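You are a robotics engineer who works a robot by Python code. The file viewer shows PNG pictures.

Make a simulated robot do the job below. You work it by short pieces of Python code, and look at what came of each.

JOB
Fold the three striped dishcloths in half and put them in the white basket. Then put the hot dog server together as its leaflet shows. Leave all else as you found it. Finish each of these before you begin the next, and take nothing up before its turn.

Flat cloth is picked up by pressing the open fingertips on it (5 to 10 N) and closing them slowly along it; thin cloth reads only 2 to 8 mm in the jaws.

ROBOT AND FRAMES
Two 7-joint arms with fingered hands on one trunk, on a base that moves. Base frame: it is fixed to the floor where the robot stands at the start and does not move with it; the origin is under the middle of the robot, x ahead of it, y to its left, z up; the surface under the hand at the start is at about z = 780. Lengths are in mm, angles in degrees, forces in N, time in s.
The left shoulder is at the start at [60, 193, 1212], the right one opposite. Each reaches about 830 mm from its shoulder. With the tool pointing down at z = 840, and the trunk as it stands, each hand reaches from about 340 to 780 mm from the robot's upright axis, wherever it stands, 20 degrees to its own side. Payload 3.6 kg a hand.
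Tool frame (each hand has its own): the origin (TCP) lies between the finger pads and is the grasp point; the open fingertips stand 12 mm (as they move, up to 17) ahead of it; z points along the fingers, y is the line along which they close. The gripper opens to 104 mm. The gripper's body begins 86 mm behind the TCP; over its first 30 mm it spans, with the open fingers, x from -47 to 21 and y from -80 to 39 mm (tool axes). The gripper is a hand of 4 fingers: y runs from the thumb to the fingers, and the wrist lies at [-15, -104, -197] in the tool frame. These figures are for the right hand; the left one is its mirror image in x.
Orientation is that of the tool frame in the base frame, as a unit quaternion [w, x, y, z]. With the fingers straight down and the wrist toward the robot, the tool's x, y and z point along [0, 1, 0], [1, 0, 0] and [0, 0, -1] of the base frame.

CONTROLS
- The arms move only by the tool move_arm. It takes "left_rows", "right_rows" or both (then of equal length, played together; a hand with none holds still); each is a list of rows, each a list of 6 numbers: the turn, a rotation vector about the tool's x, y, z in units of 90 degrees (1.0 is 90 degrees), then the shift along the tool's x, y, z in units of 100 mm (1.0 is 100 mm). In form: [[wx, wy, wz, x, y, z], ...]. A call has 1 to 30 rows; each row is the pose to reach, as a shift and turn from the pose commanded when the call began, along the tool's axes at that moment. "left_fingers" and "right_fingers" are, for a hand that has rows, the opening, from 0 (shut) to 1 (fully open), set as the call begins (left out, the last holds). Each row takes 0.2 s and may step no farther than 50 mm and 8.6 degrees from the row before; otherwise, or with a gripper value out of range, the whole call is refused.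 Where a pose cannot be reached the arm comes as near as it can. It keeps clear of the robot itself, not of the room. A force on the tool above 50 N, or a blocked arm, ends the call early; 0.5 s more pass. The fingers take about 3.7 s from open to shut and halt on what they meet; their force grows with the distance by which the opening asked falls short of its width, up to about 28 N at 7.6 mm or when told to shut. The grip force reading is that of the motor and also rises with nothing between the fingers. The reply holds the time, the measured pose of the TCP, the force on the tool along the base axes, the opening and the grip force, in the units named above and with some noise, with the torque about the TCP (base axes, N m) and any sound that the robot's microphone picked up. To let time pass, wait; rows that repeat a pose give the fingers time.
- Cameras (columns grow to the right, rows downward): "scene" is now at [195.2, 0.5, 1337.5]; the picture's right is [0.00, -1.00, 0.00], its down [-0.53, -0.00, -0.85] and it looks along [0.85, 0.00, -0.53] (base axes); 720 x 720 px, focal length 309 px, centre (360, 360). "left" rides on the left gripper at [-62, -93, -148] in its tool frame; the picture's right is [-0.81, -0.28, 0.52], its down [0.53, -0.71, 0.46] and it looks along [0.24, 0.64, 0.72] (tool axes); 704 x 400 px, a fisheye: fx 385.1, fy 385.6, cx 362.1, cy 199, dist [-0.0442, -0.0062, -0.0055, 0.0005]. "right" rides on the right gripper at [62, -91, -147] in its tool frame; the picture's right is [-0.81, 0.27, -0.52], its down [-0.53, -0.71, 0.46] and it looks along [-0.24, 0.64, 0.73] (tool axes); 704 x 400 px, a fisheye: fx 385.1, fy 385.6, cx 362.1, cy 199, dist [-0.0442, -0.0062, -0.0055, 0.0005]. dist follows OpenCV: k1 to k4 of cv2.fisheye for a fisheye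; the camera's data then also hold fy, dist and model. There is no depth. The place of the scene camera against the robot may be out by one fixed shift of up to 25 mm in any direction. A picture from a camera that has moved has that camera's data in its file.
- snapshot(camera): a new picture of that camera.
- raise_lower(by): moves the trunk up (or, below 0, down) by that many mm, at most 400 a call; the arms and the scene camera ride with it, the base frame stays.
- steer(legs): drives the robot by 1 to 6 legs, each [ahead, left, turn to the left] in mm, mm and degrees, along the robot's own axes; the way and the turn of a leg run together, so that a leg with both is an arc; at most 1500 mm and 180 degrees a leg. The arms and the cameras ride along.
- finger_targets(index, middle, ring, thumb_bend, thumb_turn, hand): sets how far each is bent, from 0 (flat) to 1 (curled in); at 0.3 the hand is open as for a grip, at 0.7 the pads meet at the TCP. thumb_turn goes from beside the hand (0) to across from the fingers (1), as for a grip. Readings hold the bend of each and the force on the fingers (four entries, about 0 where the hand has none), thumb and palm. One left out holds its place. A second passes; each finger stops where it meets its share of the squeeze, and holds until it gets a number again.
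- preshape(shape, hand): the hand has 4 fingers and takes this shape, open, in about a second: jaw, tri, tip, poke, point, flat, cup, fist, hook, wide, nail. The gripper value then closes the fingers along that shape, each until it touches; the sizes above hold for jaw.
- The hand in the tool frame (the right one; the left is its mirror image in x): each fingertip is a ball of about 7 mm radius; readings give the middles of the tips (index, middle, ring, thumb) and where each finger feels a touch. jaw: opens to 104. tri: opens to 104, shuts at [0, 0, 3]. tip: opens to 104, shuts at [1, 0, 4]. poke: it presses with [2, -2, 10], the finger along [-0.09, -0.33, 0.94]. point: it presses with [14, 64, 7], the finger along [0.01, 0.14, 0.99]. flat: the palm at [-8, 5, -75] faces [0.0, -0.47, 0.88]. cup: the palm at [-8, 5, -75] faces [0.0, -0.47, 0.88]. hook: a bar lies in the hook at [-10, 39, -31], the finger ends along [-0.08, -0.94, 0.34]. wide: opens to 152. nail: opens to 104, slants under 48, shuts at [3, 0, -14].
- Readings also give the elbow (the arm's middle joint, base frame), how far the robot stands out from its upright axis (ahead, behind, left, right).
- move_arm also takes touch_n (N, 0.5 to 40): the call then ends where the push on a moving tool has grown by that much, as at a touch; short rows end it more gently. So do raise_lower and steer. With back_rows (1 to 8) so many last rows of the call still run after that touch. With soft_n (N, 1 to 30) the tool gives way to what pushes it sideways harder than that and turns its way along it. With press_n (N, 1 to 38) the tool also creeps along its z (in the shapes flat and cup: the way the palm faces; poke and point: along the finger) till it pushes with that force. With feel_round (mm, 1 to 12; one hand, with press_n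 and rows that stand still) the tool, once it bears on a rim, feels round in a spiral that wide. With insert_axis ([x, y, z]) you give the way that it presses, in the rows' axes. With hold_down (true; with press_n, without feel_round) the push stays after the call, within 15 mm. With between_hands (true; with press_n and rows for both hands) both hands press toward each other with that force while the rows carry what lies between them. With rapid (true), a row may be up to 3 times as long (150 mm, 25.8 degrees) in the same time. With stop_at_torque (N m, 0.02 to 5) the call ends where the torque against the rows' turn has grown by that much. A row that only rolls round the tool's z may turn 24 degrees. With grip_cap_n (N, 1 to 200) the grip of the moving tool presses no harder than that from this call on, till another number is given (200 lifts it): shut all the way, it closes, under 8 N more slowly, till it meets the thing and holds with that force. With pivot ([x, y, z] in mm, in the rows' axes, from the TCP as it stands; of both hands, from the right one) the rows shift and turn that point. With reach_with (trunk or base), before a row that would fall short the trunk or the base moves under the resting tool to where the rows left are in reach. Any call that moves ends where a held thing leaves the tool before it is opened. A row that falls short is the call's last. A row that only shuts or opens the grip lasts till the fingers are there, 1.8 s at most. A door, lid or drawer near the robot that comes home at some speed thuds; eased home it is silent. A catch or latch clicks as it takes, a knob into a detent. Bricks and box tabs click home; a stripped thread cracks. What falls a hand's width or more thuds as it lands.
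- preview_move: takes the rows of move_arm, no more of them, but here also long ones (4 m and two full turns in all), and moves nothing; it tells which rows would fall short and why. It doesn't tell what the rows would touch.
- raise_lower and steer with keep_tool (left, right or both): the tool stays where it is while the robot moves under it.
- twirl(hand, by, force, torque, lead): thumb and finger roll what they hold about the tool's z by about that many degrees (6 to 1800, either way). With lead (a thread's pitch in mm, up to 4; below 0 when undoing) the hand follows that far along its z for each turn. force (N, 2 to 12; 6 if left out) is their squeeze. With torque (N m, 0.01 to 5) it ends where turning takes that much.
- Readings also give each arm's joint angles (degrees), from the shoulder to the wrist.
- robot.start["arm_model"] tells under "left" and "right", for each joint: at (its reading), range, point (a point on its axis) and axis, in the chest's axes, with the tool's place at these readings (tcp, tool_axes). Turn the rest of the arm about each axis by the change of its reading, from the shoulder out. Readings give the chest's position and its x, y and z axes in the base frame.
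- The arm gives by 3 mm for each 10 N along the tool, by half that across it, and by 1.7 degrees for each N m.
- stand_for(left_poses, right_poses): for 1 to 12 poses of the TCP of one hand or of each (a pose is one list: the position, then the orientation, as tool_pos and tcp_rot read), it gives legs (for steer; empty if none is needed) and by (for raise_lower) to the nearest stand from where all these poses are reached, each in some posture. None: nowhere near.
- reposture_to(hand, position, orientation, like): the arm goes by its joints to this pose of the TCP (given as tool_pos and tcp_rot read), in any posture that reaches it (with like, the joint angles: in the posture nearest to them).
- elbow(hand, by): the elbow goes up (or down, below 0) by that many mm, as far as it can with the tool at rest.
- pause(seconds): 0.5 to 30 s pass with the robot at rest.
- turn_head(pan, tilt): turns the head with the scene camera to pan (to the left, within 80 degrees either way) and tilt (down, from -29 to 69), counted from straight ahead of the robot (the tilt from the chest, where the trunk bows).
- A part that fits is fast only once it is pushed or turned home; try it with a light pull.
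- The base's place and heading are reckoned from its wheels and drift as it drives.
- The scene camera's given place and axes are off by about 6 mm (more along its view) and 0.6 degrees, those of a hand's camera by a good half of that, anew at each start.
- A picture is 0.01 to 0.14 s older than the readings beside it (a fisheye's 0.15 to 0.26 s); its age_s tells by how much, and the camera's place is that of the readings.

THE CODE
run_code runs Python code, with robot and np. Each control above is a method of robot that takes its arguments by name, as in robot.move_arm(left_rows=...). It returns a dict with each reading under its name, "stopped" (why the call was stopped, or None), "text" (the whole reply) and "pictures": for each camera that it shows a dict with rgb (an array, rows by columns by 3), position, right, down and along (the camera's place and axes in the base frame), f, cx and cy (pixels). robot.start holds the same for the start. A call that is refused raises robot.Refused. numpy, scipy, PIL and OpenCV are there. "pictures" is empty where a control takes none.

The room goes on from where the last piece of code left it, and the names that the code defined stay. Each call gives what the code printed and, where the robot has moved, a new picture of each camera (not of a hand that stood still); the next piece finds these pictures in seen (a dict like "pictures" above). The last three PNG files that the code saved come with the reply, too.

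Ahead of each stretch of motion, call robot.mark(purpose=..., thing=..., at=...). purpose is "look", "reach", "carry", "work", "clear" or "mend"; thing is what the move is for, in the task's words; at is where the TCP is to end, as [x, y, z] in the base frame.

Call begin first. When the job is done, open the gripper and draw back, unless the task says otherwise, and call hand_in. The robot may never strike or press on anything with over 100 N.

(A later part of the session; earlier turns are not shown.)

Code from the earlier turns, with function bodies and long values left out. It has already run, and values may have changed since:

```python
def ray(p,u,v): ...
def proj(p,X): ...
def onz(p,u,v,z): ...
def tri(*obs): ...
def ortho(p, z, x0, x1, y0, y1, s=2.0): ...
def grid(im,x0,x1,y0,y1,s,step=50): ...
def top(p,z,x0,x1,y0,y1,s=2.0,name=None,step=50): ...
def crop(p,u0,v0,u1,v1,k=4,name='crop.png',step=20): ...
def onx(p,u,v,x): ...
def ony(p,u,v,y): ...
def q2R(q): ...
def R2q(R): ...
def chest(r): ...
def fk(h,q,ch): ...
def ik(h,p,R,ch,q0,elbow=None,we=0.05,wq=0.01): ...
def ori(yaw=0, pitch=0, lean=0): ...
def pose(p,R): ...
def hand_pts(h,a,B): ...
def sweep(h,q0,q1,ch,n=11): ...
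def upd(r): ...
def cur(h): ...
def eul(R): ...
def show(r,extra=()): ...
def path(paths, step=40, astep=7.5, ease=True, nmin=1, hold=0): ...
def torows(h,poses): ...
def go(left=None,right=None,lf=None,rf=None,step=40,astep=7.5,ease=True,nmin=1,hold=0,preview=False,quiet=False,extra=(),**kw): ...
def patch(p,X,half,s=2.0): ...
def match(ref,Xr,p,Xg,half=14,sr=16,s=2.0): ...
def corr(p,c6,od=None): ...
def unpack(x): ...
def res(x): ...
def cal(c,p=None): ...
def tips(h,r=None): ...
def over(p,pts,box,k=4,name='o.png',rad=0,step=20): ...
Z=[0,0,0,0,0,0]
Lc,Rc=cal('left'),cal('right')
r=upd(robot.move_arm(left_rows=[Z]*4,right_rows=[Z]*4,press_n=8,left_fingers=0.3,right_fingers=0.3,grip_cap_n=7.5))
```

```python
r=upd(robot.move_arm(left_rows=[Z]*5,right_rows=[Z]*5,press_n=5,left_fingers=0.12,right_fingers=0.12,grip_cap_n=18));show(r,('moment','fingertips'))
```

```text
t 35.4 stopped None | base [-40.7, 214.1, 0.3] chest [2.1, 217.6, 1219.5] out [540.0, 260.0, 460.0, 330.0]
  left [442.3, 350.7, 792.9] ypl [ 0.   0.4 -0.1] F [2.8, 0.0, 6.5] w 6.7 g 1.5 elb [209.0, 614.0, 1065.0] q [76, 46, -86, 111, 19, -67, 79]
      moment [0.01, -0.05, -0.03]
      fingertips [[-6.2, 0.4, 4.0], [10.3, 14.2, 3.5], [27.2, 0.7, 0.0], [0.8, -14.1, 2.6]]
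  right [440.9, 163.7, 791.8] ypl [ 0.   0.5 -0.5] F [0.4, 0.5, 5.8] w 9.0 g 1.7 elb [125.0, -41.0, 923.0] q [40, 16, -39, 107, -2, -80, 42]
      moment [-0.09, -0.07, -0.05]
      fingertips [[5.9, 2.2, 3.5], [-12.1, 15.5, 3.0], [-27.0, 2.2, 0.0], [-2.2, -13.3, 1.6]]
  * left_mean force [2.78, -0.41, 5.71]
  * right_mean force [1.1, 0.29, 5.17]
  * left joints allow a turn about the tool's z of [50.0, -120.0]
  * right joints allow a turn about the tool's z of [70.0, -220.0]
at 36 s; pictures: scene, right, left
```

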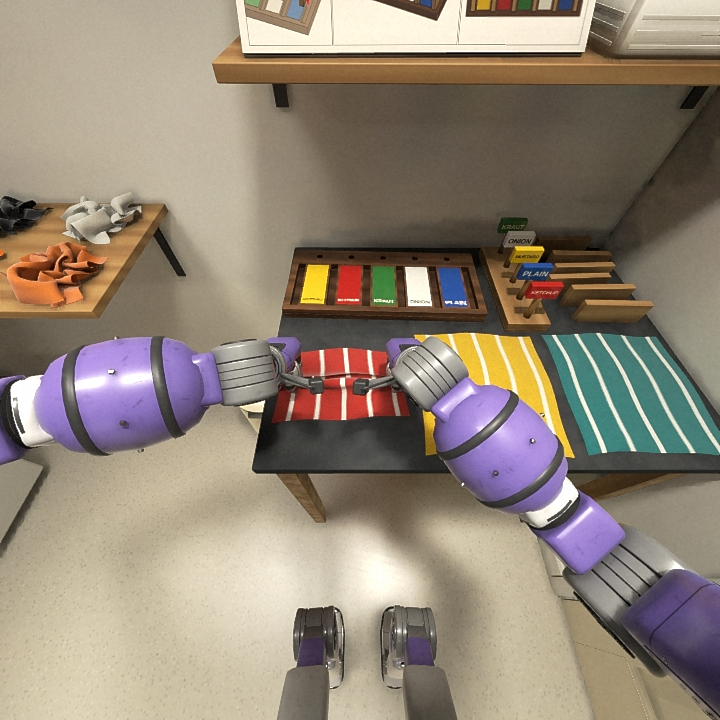

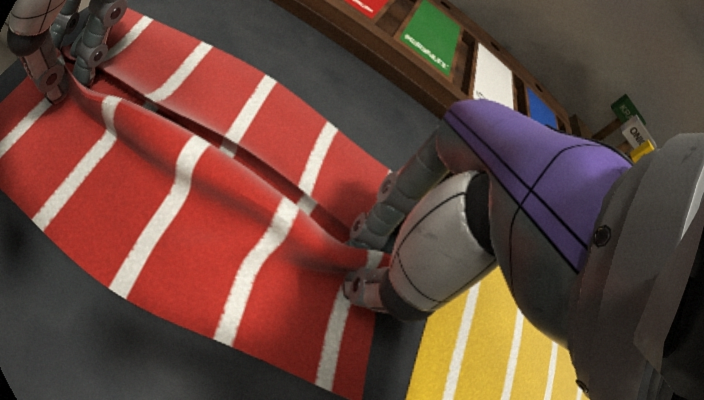

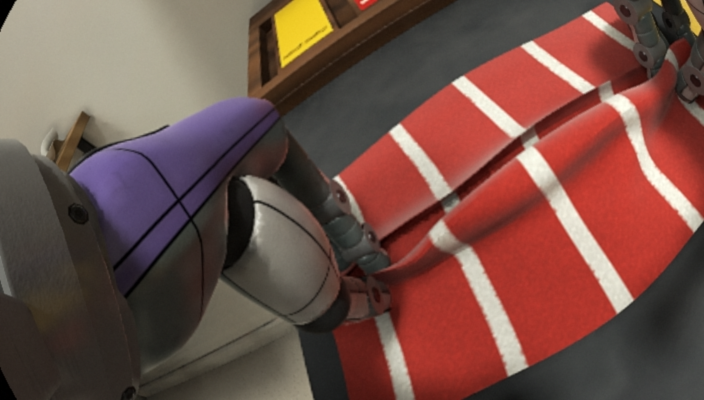

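```python
crop(seen['left'],300,0,704,400,3,'a.png');crop(seen['right'],0,0,440,400,3,'b.png')
top(cal('scene'),781,300,600,80,420,3,'c.png')
```

```text
at 36 s; pictures: a.png, b.png, c.png
```

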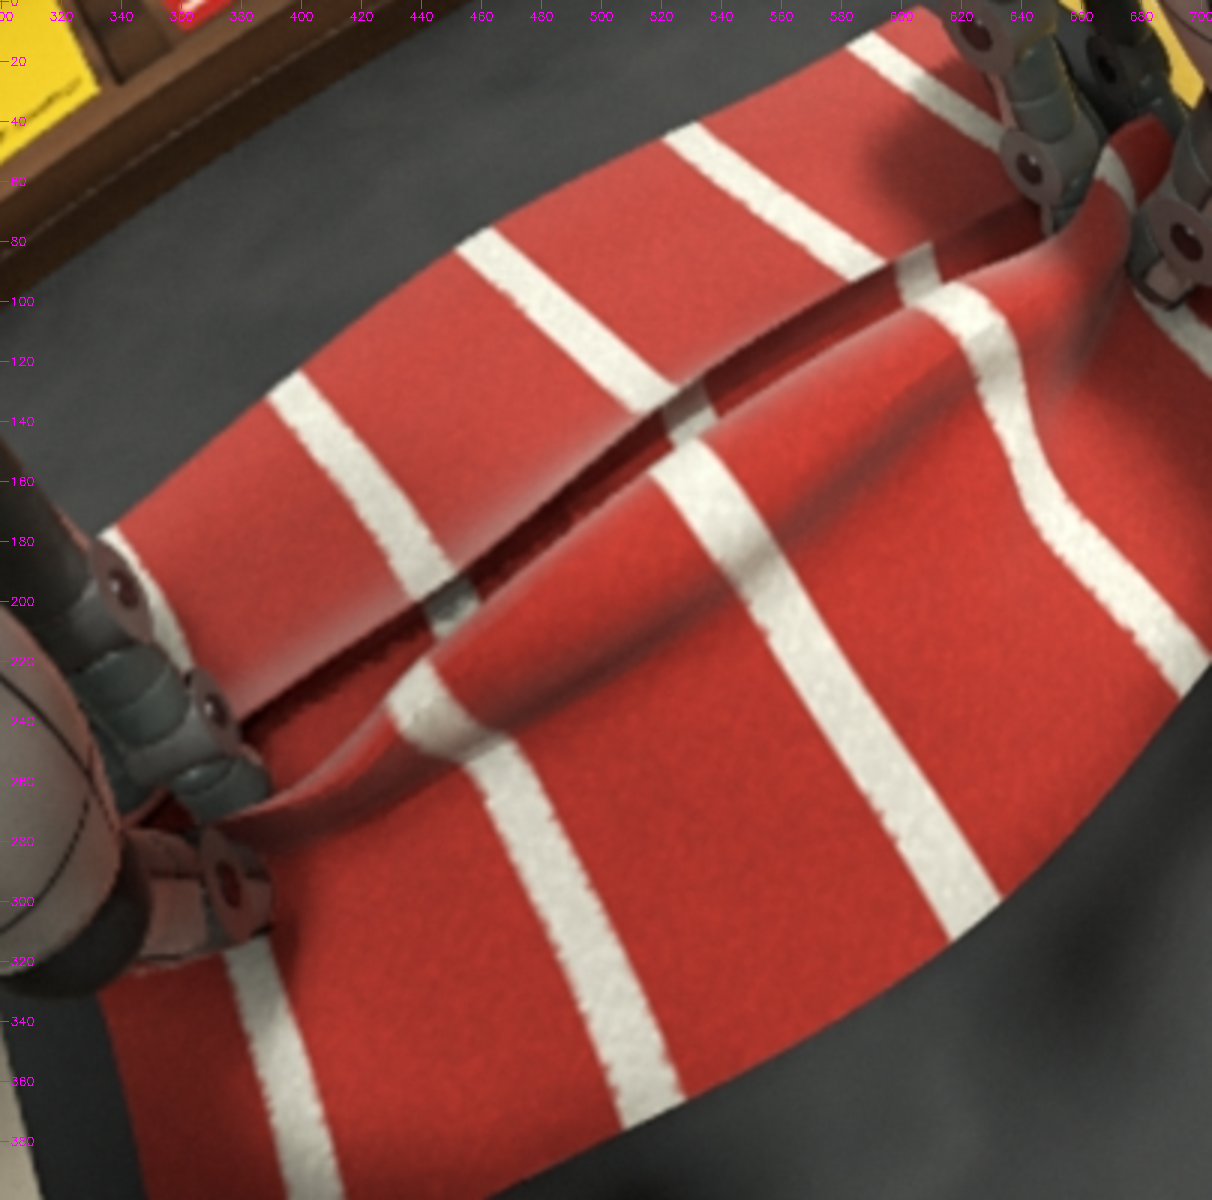

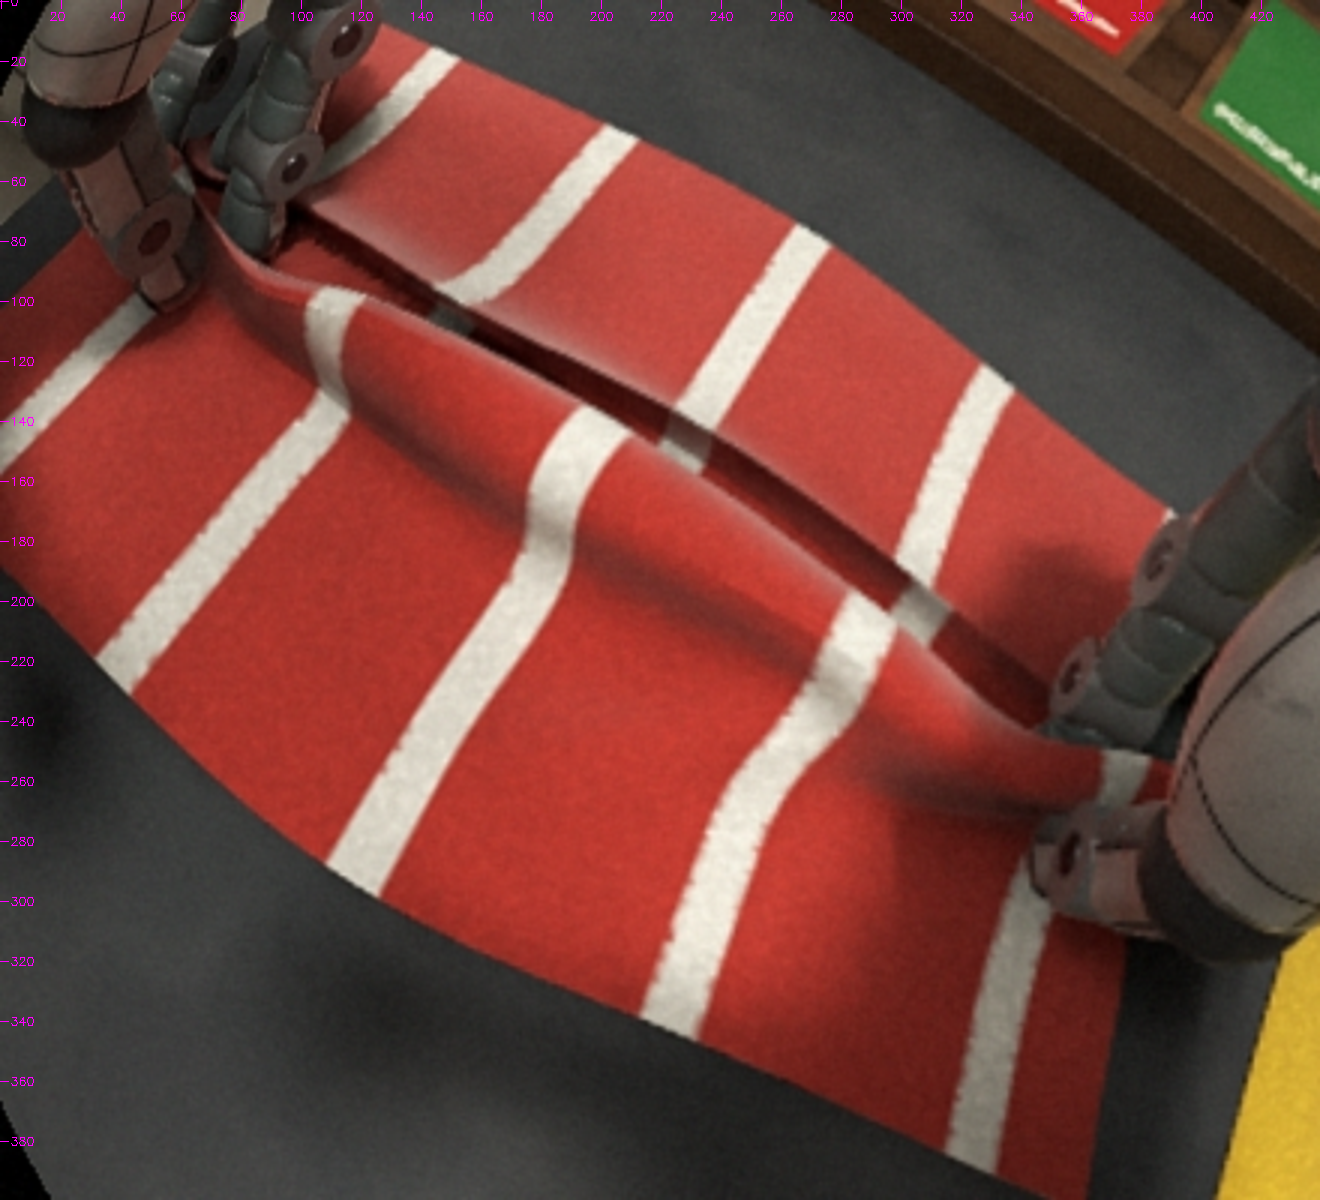

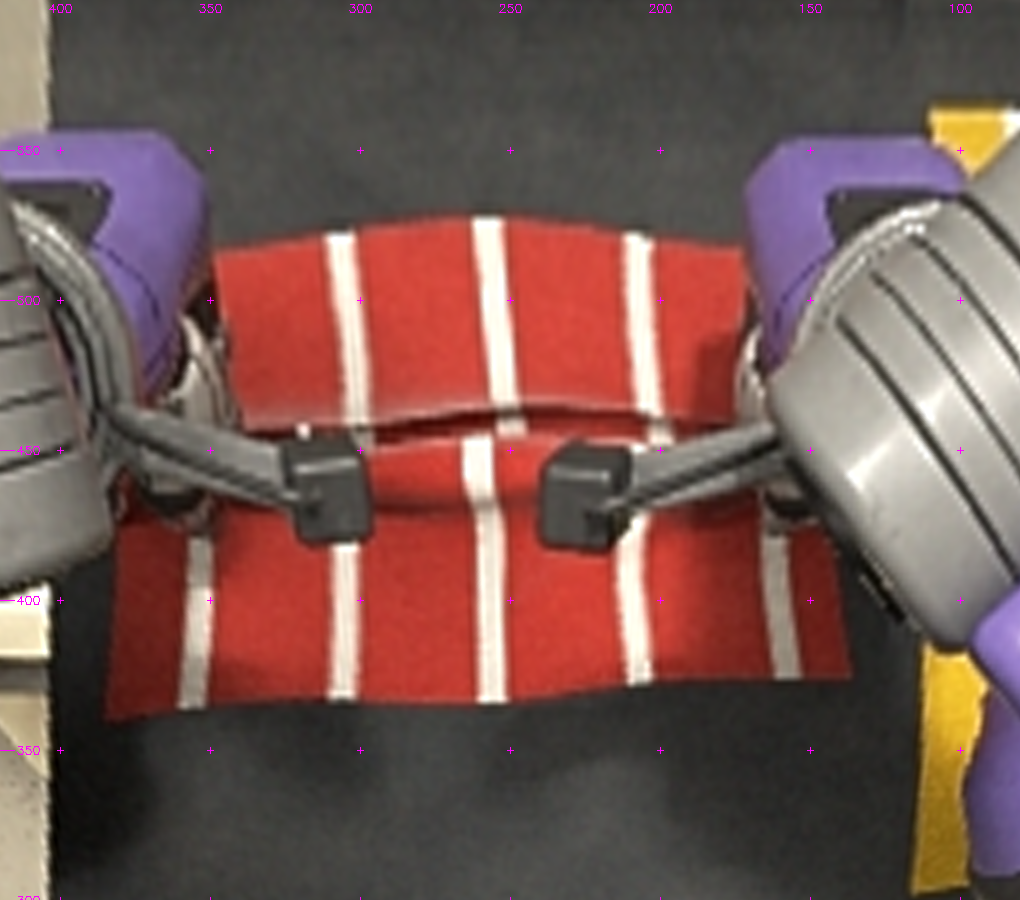

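```python
robot.mark(purpose='mend',thing='red dishcloth',at=[441,163,792])
r=upd(robot.move_arm(left_rows=[Z]*4,right_rows=[Z]*4,press_n=6,left_fingers=1.0,right_fingers=1.0,grip_cap_n=200));show(r,('moment','fingertips'))
```

```text
t 41.8 stopped None | base [-40.7, 214.1, 0.3] chest [1.8, 217.7, 1219.5] out [560.0, 260.0, 460.0, 330.0]
  left [442.1, 351.4, 791.2] ypl [ 0.   0.8 -0.2] F [2.1, -0.2, 5.7] w 103.3 g 0.0 elb [208.0, 614.0, 1064.0] q [76, 46, -86, 111, 18, -67, 80]
      moment [0.05, -0.2, -0.01]
      fingertips [[-6.3, 59.1, 2.9], [11.3, 59.4, 3.4], [26.3, 58.7, 0.8], [-0.2, -59.1, 2.0]]
  right [440.9, 163.7, 791.0] ypl [ 0.2  0.9 -0.2] F [-0.3, 0.8, 6.2] w 90.4 g 0.1 elb [124.0, -41.0, 923.0] q [40, 16, -39, 107, -3, -80, 42]
      moment [-0.15, -0.38, 0.03]
      fingertips [[6.3, 58.5, 2.1], [-11.1, 59.4, 4.1], [-27.9, 59.2, 0.8], [-0.4, -56.5, 2.0]]
  * left_mean force [1.9, 0.17, 5.88]
  * right_mean force [0.3, 1.02, 5.85]
  * left joints allow a turn about the tool's z of [50.0, -120.0]
  * right joints allow a turn about the tool's z of [70.0, -220.0]
at 42 s; pictures: scene, right, left
```

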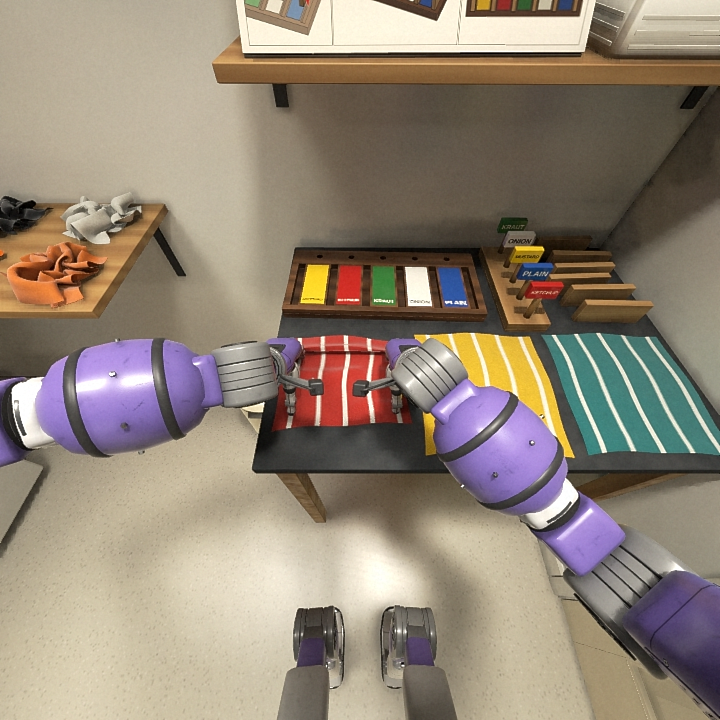

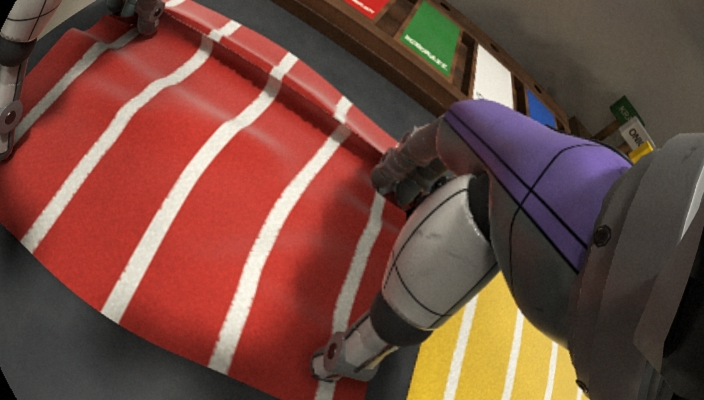

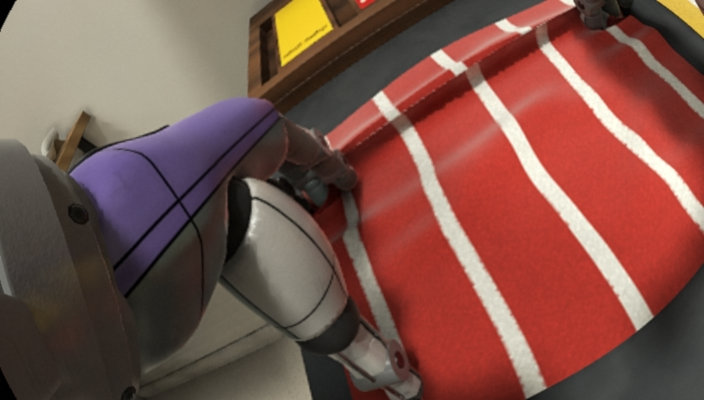

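```python
crop(seen['left'],300,0,704,400,3,'a.png');crop(seen['right'],0,0,440,400,3,'b.png')
top(cal('scene'),781,270,620,80,420,3,'c.png')
```

```text
at 42 s; pictures: a.png, b.png, c.png
```

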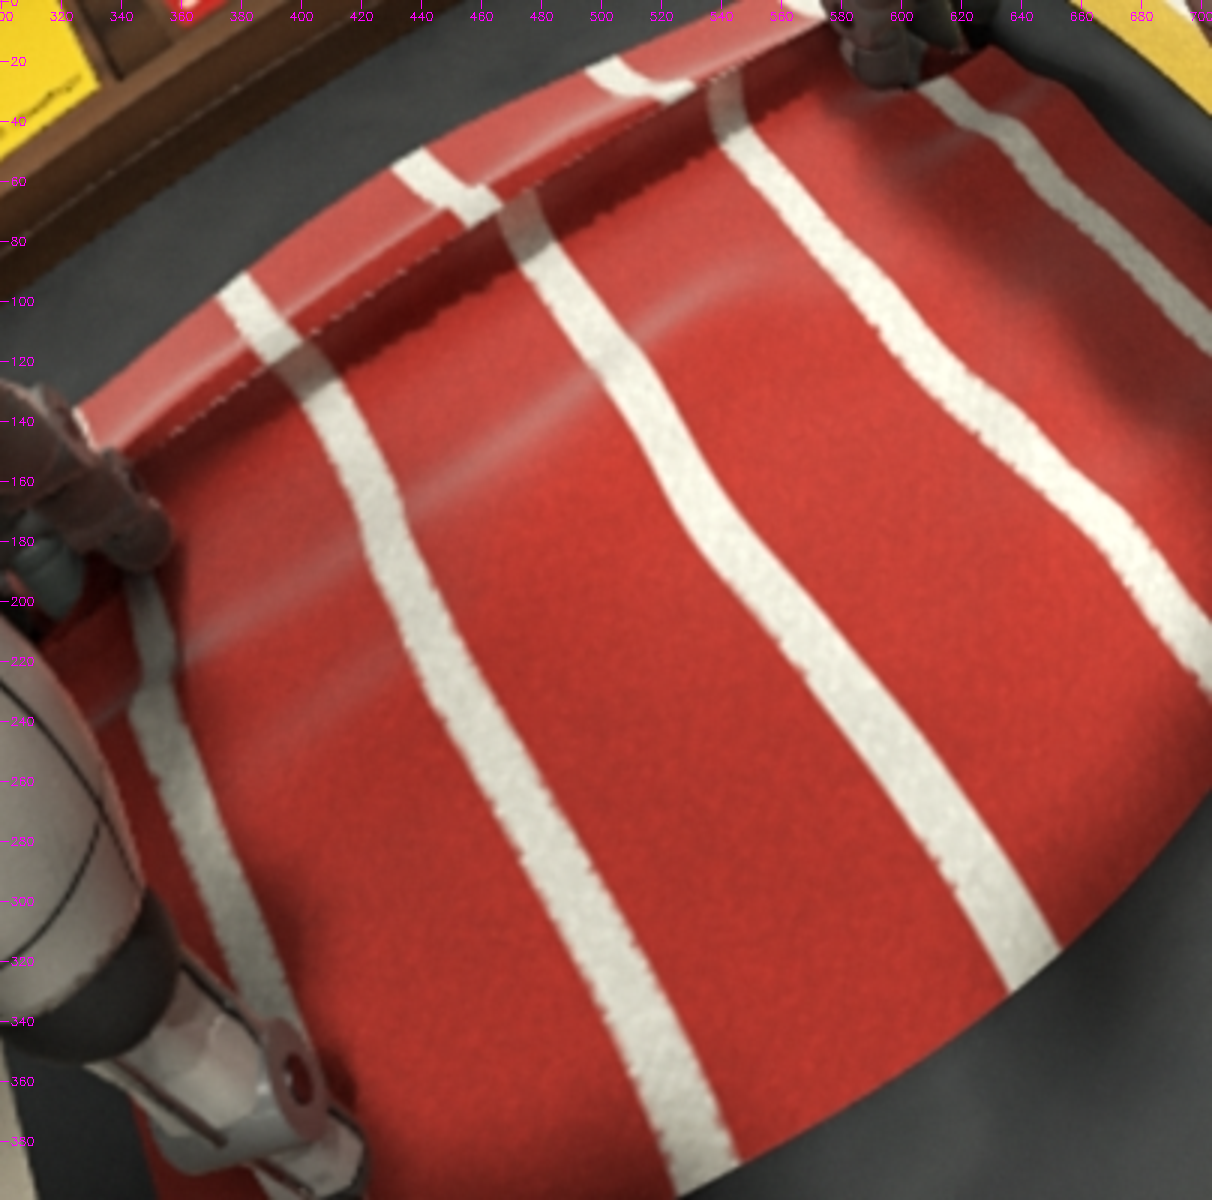

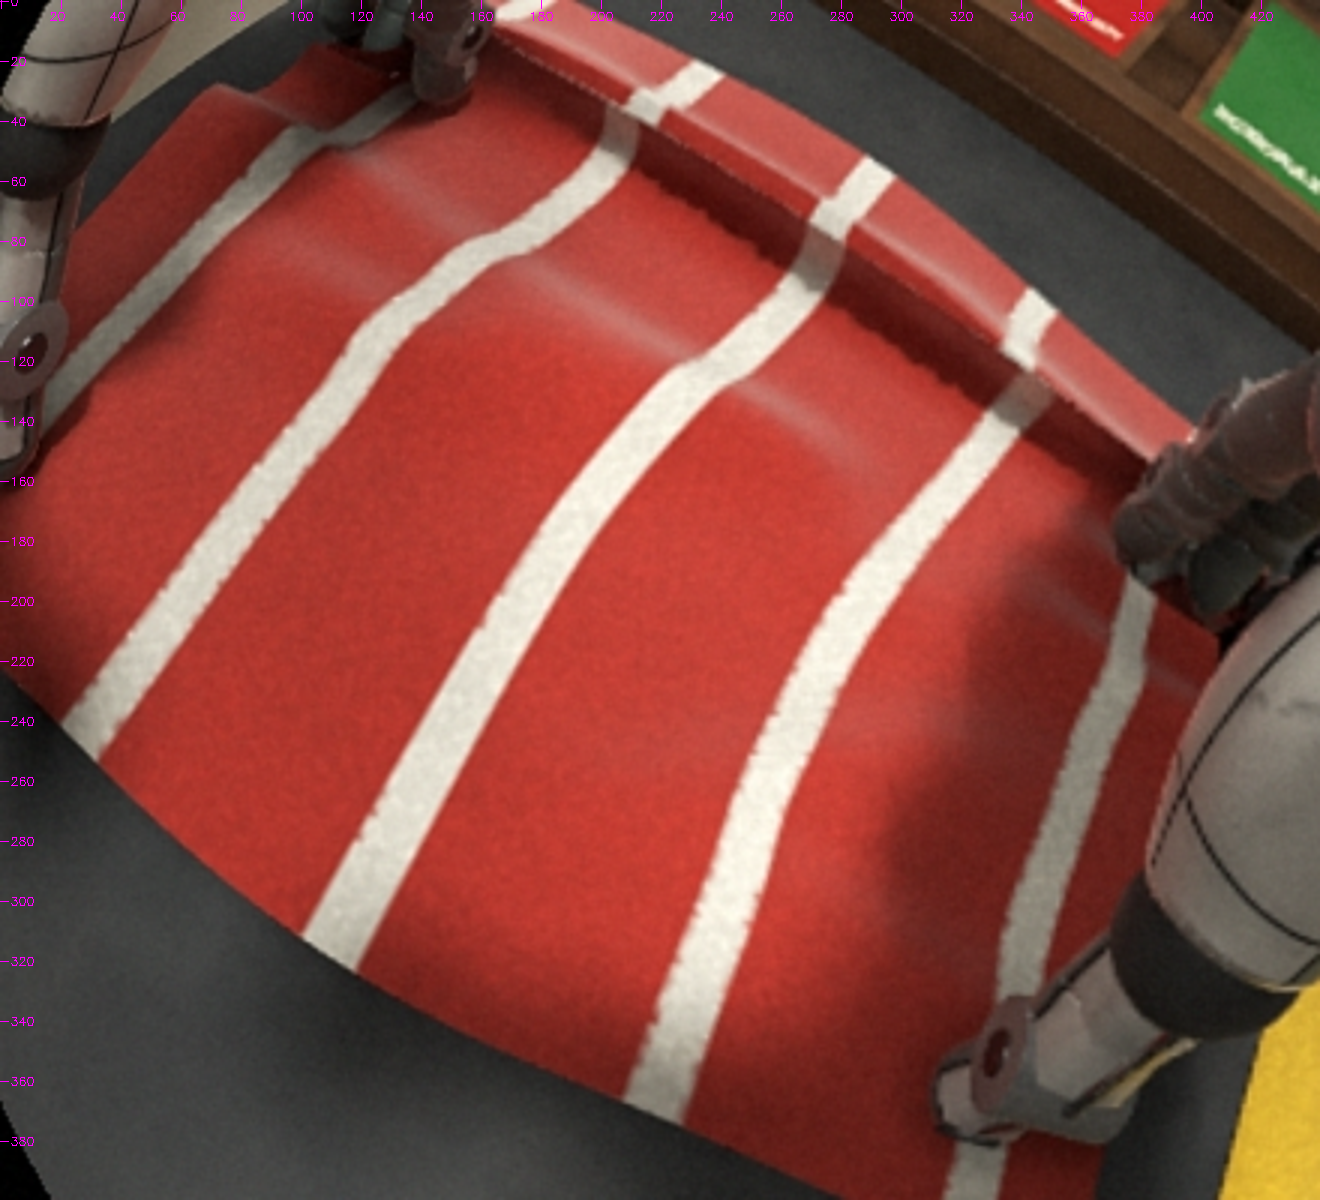

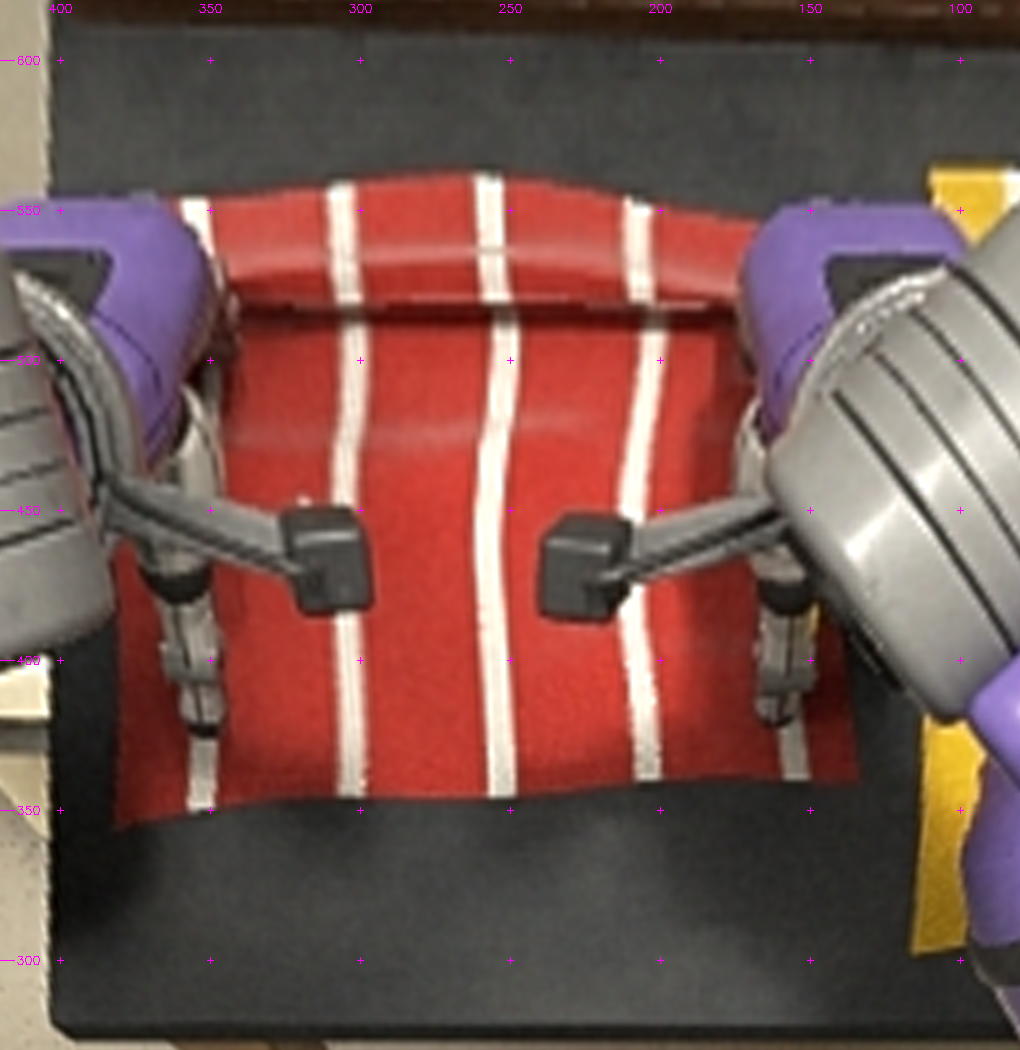

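```python
Lc,Rc=cal('left'),cal('right')
for n,a,b in [('far2',(377,94),(234,23)),('far3',(436,52),(292,56)),('far4',(501,21),(346,100)),('crest2',(395,116),(215,37)),('crest3',(461,71),(277,72)),('crest4',(527,31),(339,122)),('near3',(645,323),(109,317)),('near2',(535,392),(26,248))]:
    print(n,tri((Lc,*a),(Rc,*b)))
```

```text
far2 (array([551.8, 304.3, 787. ]), array([2.7, 2.7]))
far3 (array([555.9, 256.3, 786.1]), array([2.4, 2.4]))
far4 (array([545.8, 208.4, 787.5]), array([2.1, 2.1]))
crest2 (array([519.8, 301.1, 792.1]), array([1.3, 1.3]))
crest3 (array([519.7, 254.3, 794.1]), array([0.6, 0.6]))
crest4 (array([516.9, 205.9, 793.2]), array([2.5, 2.5]))
near3 (array([357.1, 251.6, 786.1]), array([1., 1.]))
near2 (array([357.6, 302.6, 779.9]), array([1.2, 1.2]))
at 42 s; pictures: none, as the robot has not moved
```

```python
robot.mark(purpose='reach',thing='red dishcloth',at=[483,163,792])
o1=ori(0,0.8)
r=go(left=[((443,351,810),o1),((462,352,816),o1),((479,352,812),o1)],right=[((442,163,810),o1),((464,163,816),o1),((483,163,812),o1)],step=8,quiet=True)
r=go(left=[((479,352,808),o1),((479,352,799),o1)],right=[((483,163,808),o1),((483,163,799),o1)],lf=0.6,rf=0.56,nmin=9,quiet=True)
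r=upd(robot.move_arm(left_rows=[Z]*6,right_rows=[Z]*6,press_n=7));show(r,('moment','fingertips'))
```

```text
t 49.6 stopped None | base [-40.7, 214.1, 0.3] chest [1.5, 217.8, 1219.9] out [590.0, 260.0, 450.0, 320.0]
  left [479.3, 351.9, 793.4] ypl [-0.   1.1  0.3] F [0.7, 0.1, 5.6] w 63.3 g 0.0 elb [221.0, 602.0, 1066.0] q [78, 43, -85, 103, 22, -63, 76]
      moment [0.04, -0.15, 0.0]
      fingertips [[-5.6, 38.9, 3.1], [11.4, 39.5, 3.8], [26.4, 38.7, 0.7], [-0.2, -39.2, 3.1]]
  right [483.5, 163.0, 792.7] ypl [0.3 1.  0.2] F [-1.0, 0.8, 6.6] w 58.2 g 0.0 elb [153.0, -27.0, 932.0] q [45, 13, -38, 98, 0, -77, 39]
      moment [0.01, -0.18, 0.04]
      fingertips [[5.7, 36.4, 3.4], [-11.1, 36.5, 2.3], [-28.2, 36.3, 0.1], [-0.2, -36.9, 1.9]]
  * left_mean force [0.18, 0.01, 3.66]
  * right_mean force [-0.54, 0.54, 3.6]
  * left joints allow a turn about the tool's z of [40.0, -150.0]
  * right joints allow a turn about the tool's z of [70.0, -140.0]
at 50 s; pictures: scene, right, left
```

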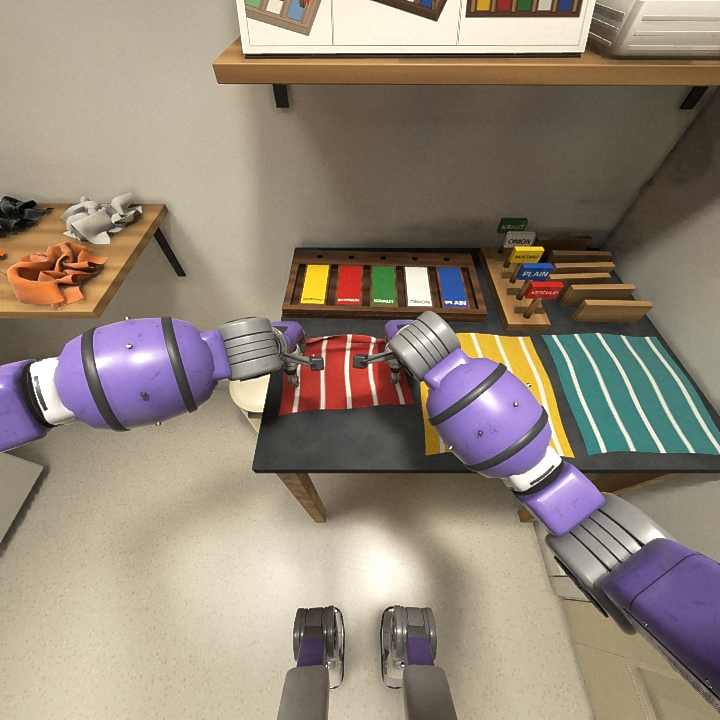

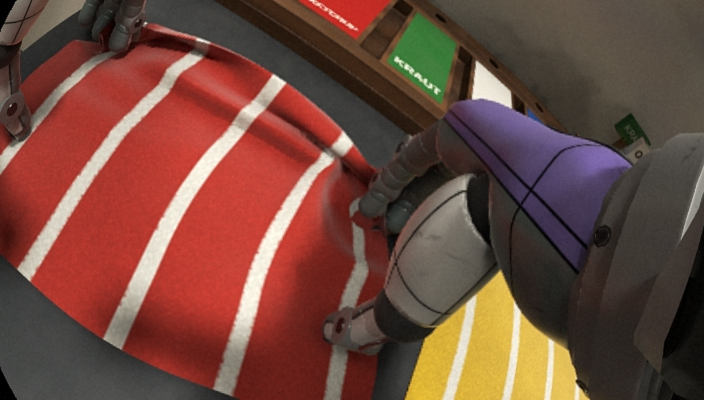

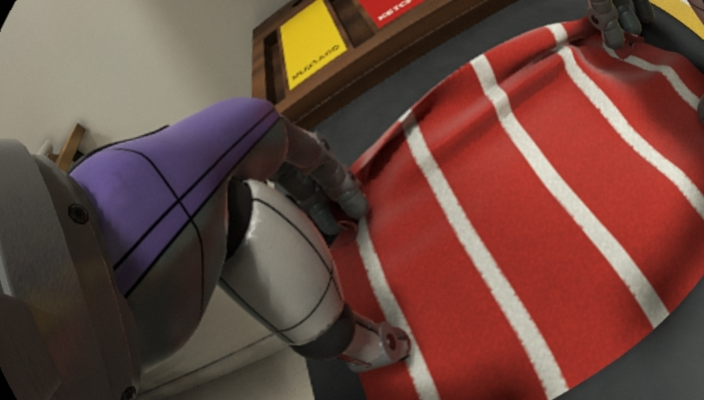

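```python
crop(seen['left'],300,0,704,400,3,'a.png');crop(seen['right'],0,0,440,400,3,'b.png')
top(cal('scene'),781,300,650,80,420,3,'c.png')
```

```text
at 50 s; pictures: a.png, b.png, c.png
```

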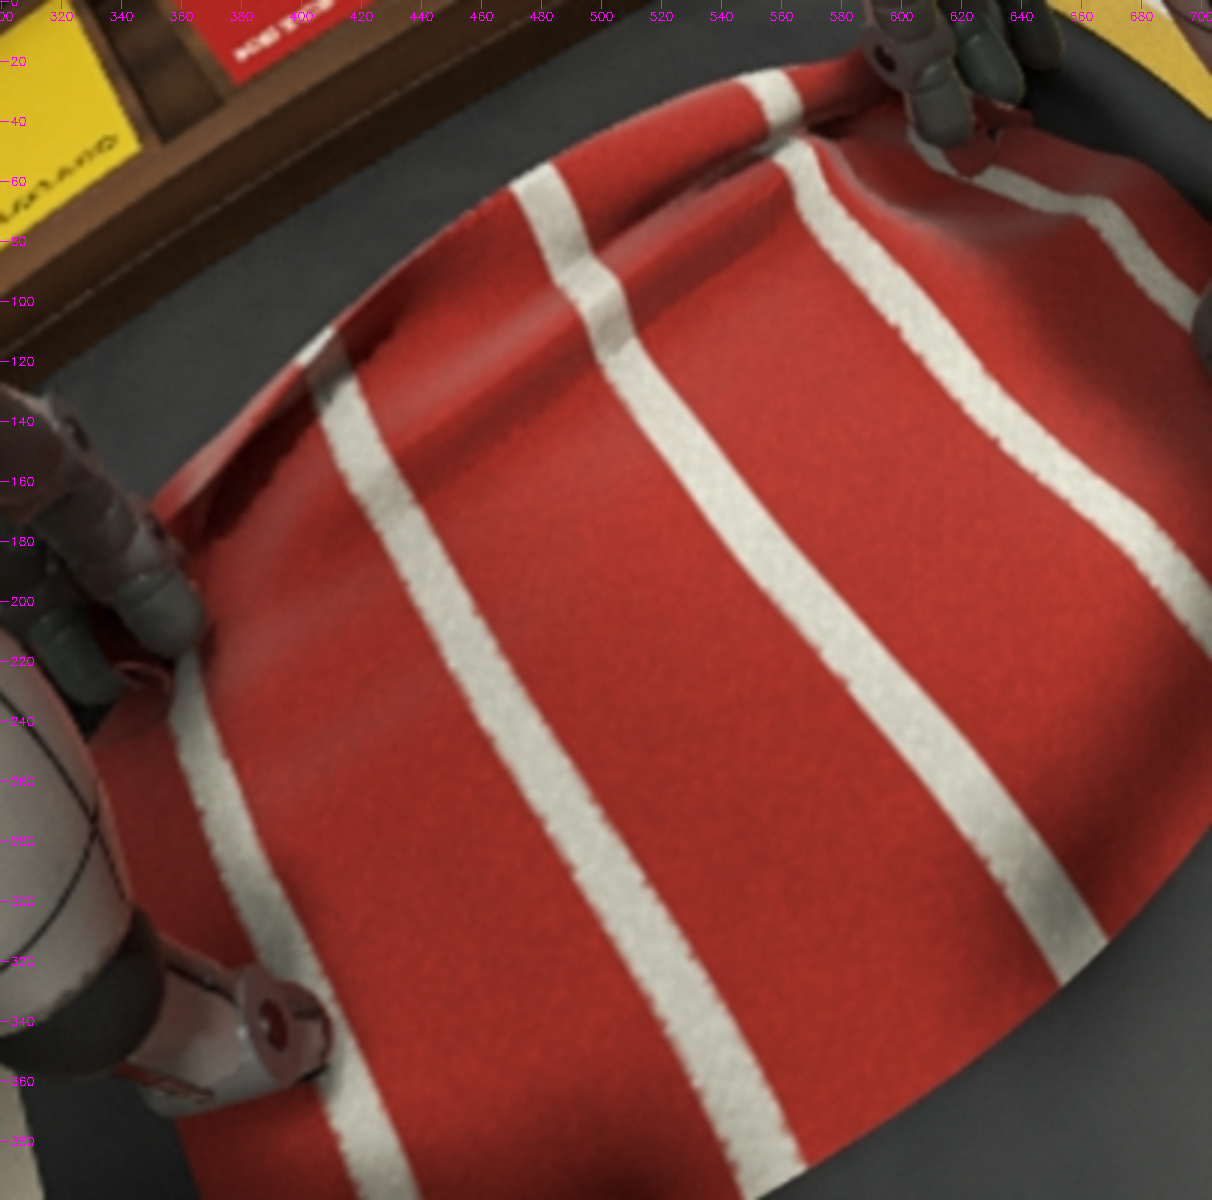

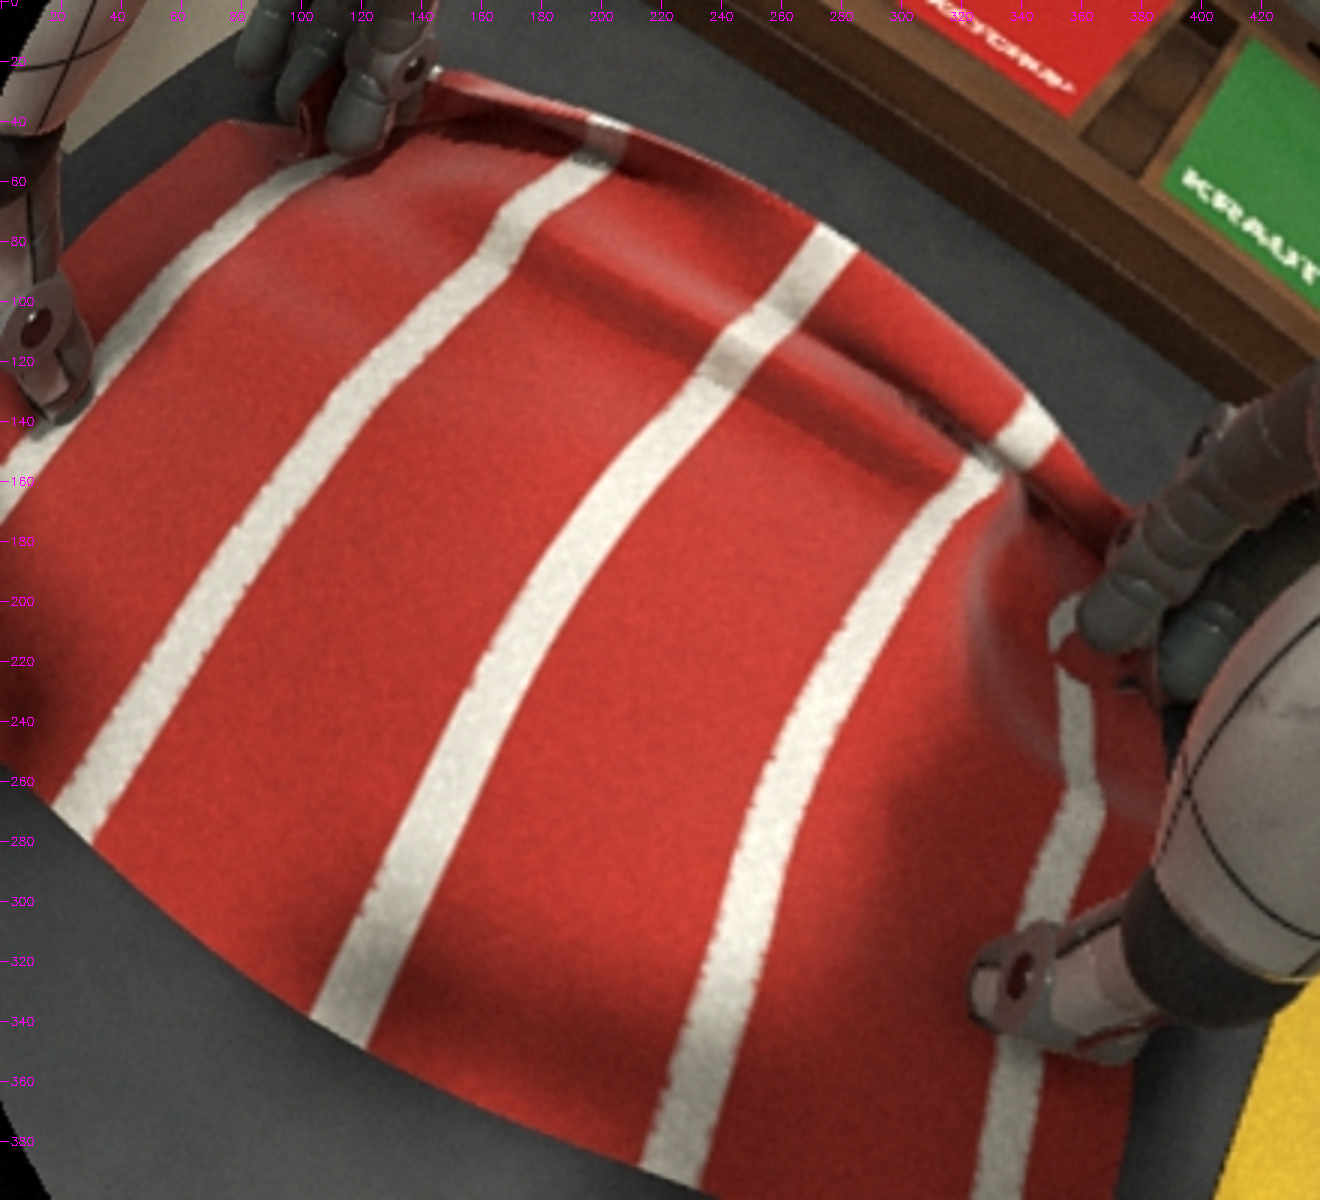

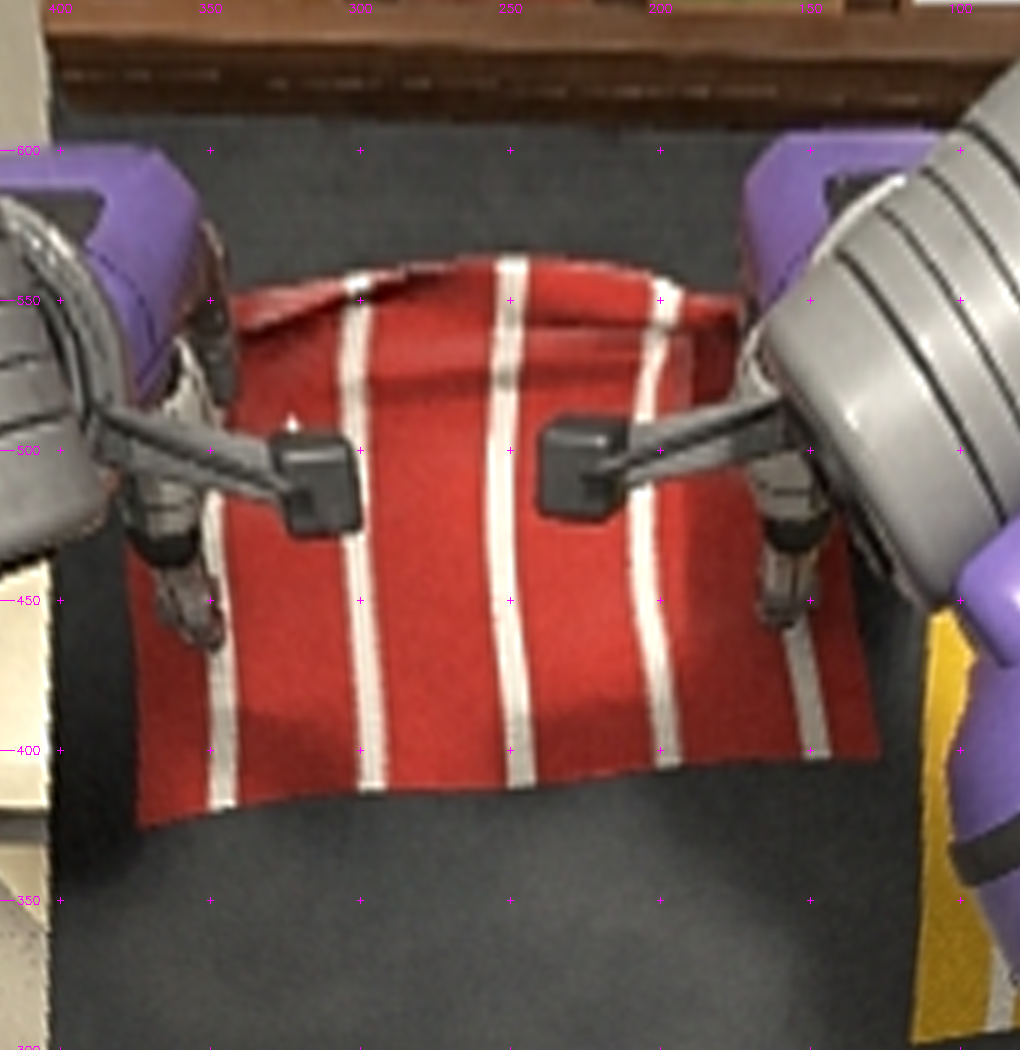

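```python
robot.mark(purpose='mend',thing='red dishcloth',at=[483,163,860])
r=go(left=[((479,352,860),o1)],right=[((483,163,860),o1)],step=12,extra=('fingertips',))
```

```text
t 51.6 stopped None | base [-40.7, 214.1, 0.3] chest [2.3, 217.7, 1220.2] out [590.0, 260.0, 460.0, 310.0]
  left [478.8, 351.5, 857.0] ypl [ 0.   0.6 -0.2] F [0.2, 0.0, -0.1] w 64.1 g 0.1 elb [228.0, 613.0, 1095.0] q [84, 46, -83, 111, 29, -70, 73]
      fingertips [[-5.8, 37.7, 4.2], [10.7, 37.8, 4.7], [26.4, 38.7, 0.7], [-0.2, -39.2, 3.1]]
  right [483.1, 162.8, 857.0] ypl [-0.3  0.6  0.3] F [-0.3, 0.4, -0.7] w 58.5 g 0.0 elb [172.0, -23.0, 942.0] q [49, 12, -35, 106, 2, -89, 37]
      fingertips [[5.0, 37.0, 3.7], [-11.2, 36.7, 3.7], [-28.2, 36.3, 0.1], [-0.2, -36.9, 1.9]]
  * left joints allow a turn about the tool's z of [210.0, -120.0]
  * right joints allow a turn about the tool's z of [70.0, -170.0]
at 52 s; pictures: scene, right, left
```

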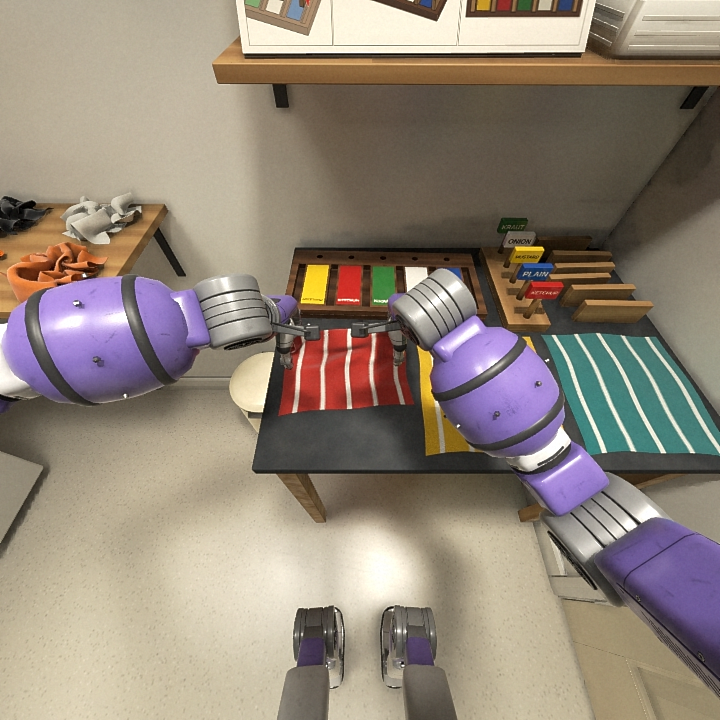

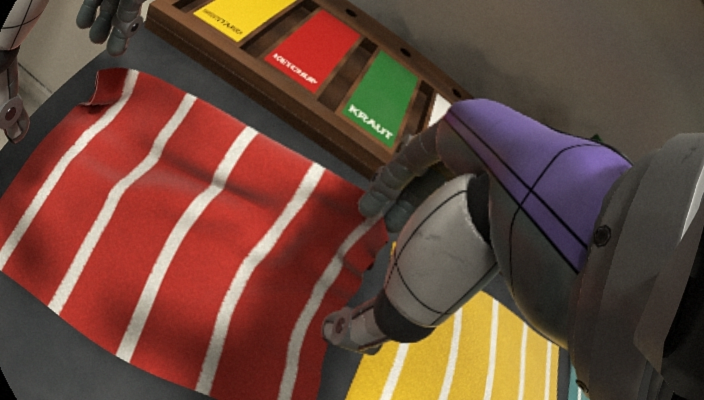

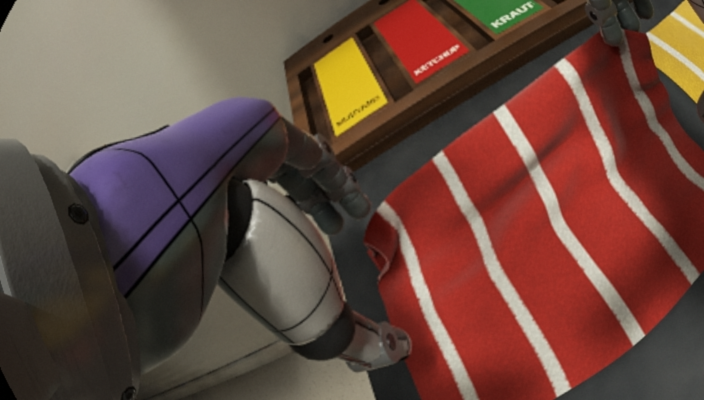

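```python
crop(seen['left'],300,0,704,400,3,'a.png');crop(seen['right'],0,0,440,400,3,'b.png')
top(cal('scene'),781,300,650,80,420,3,'c.png')
```

```text
at 52 s; pictures: a.png, b.png, c.png
```

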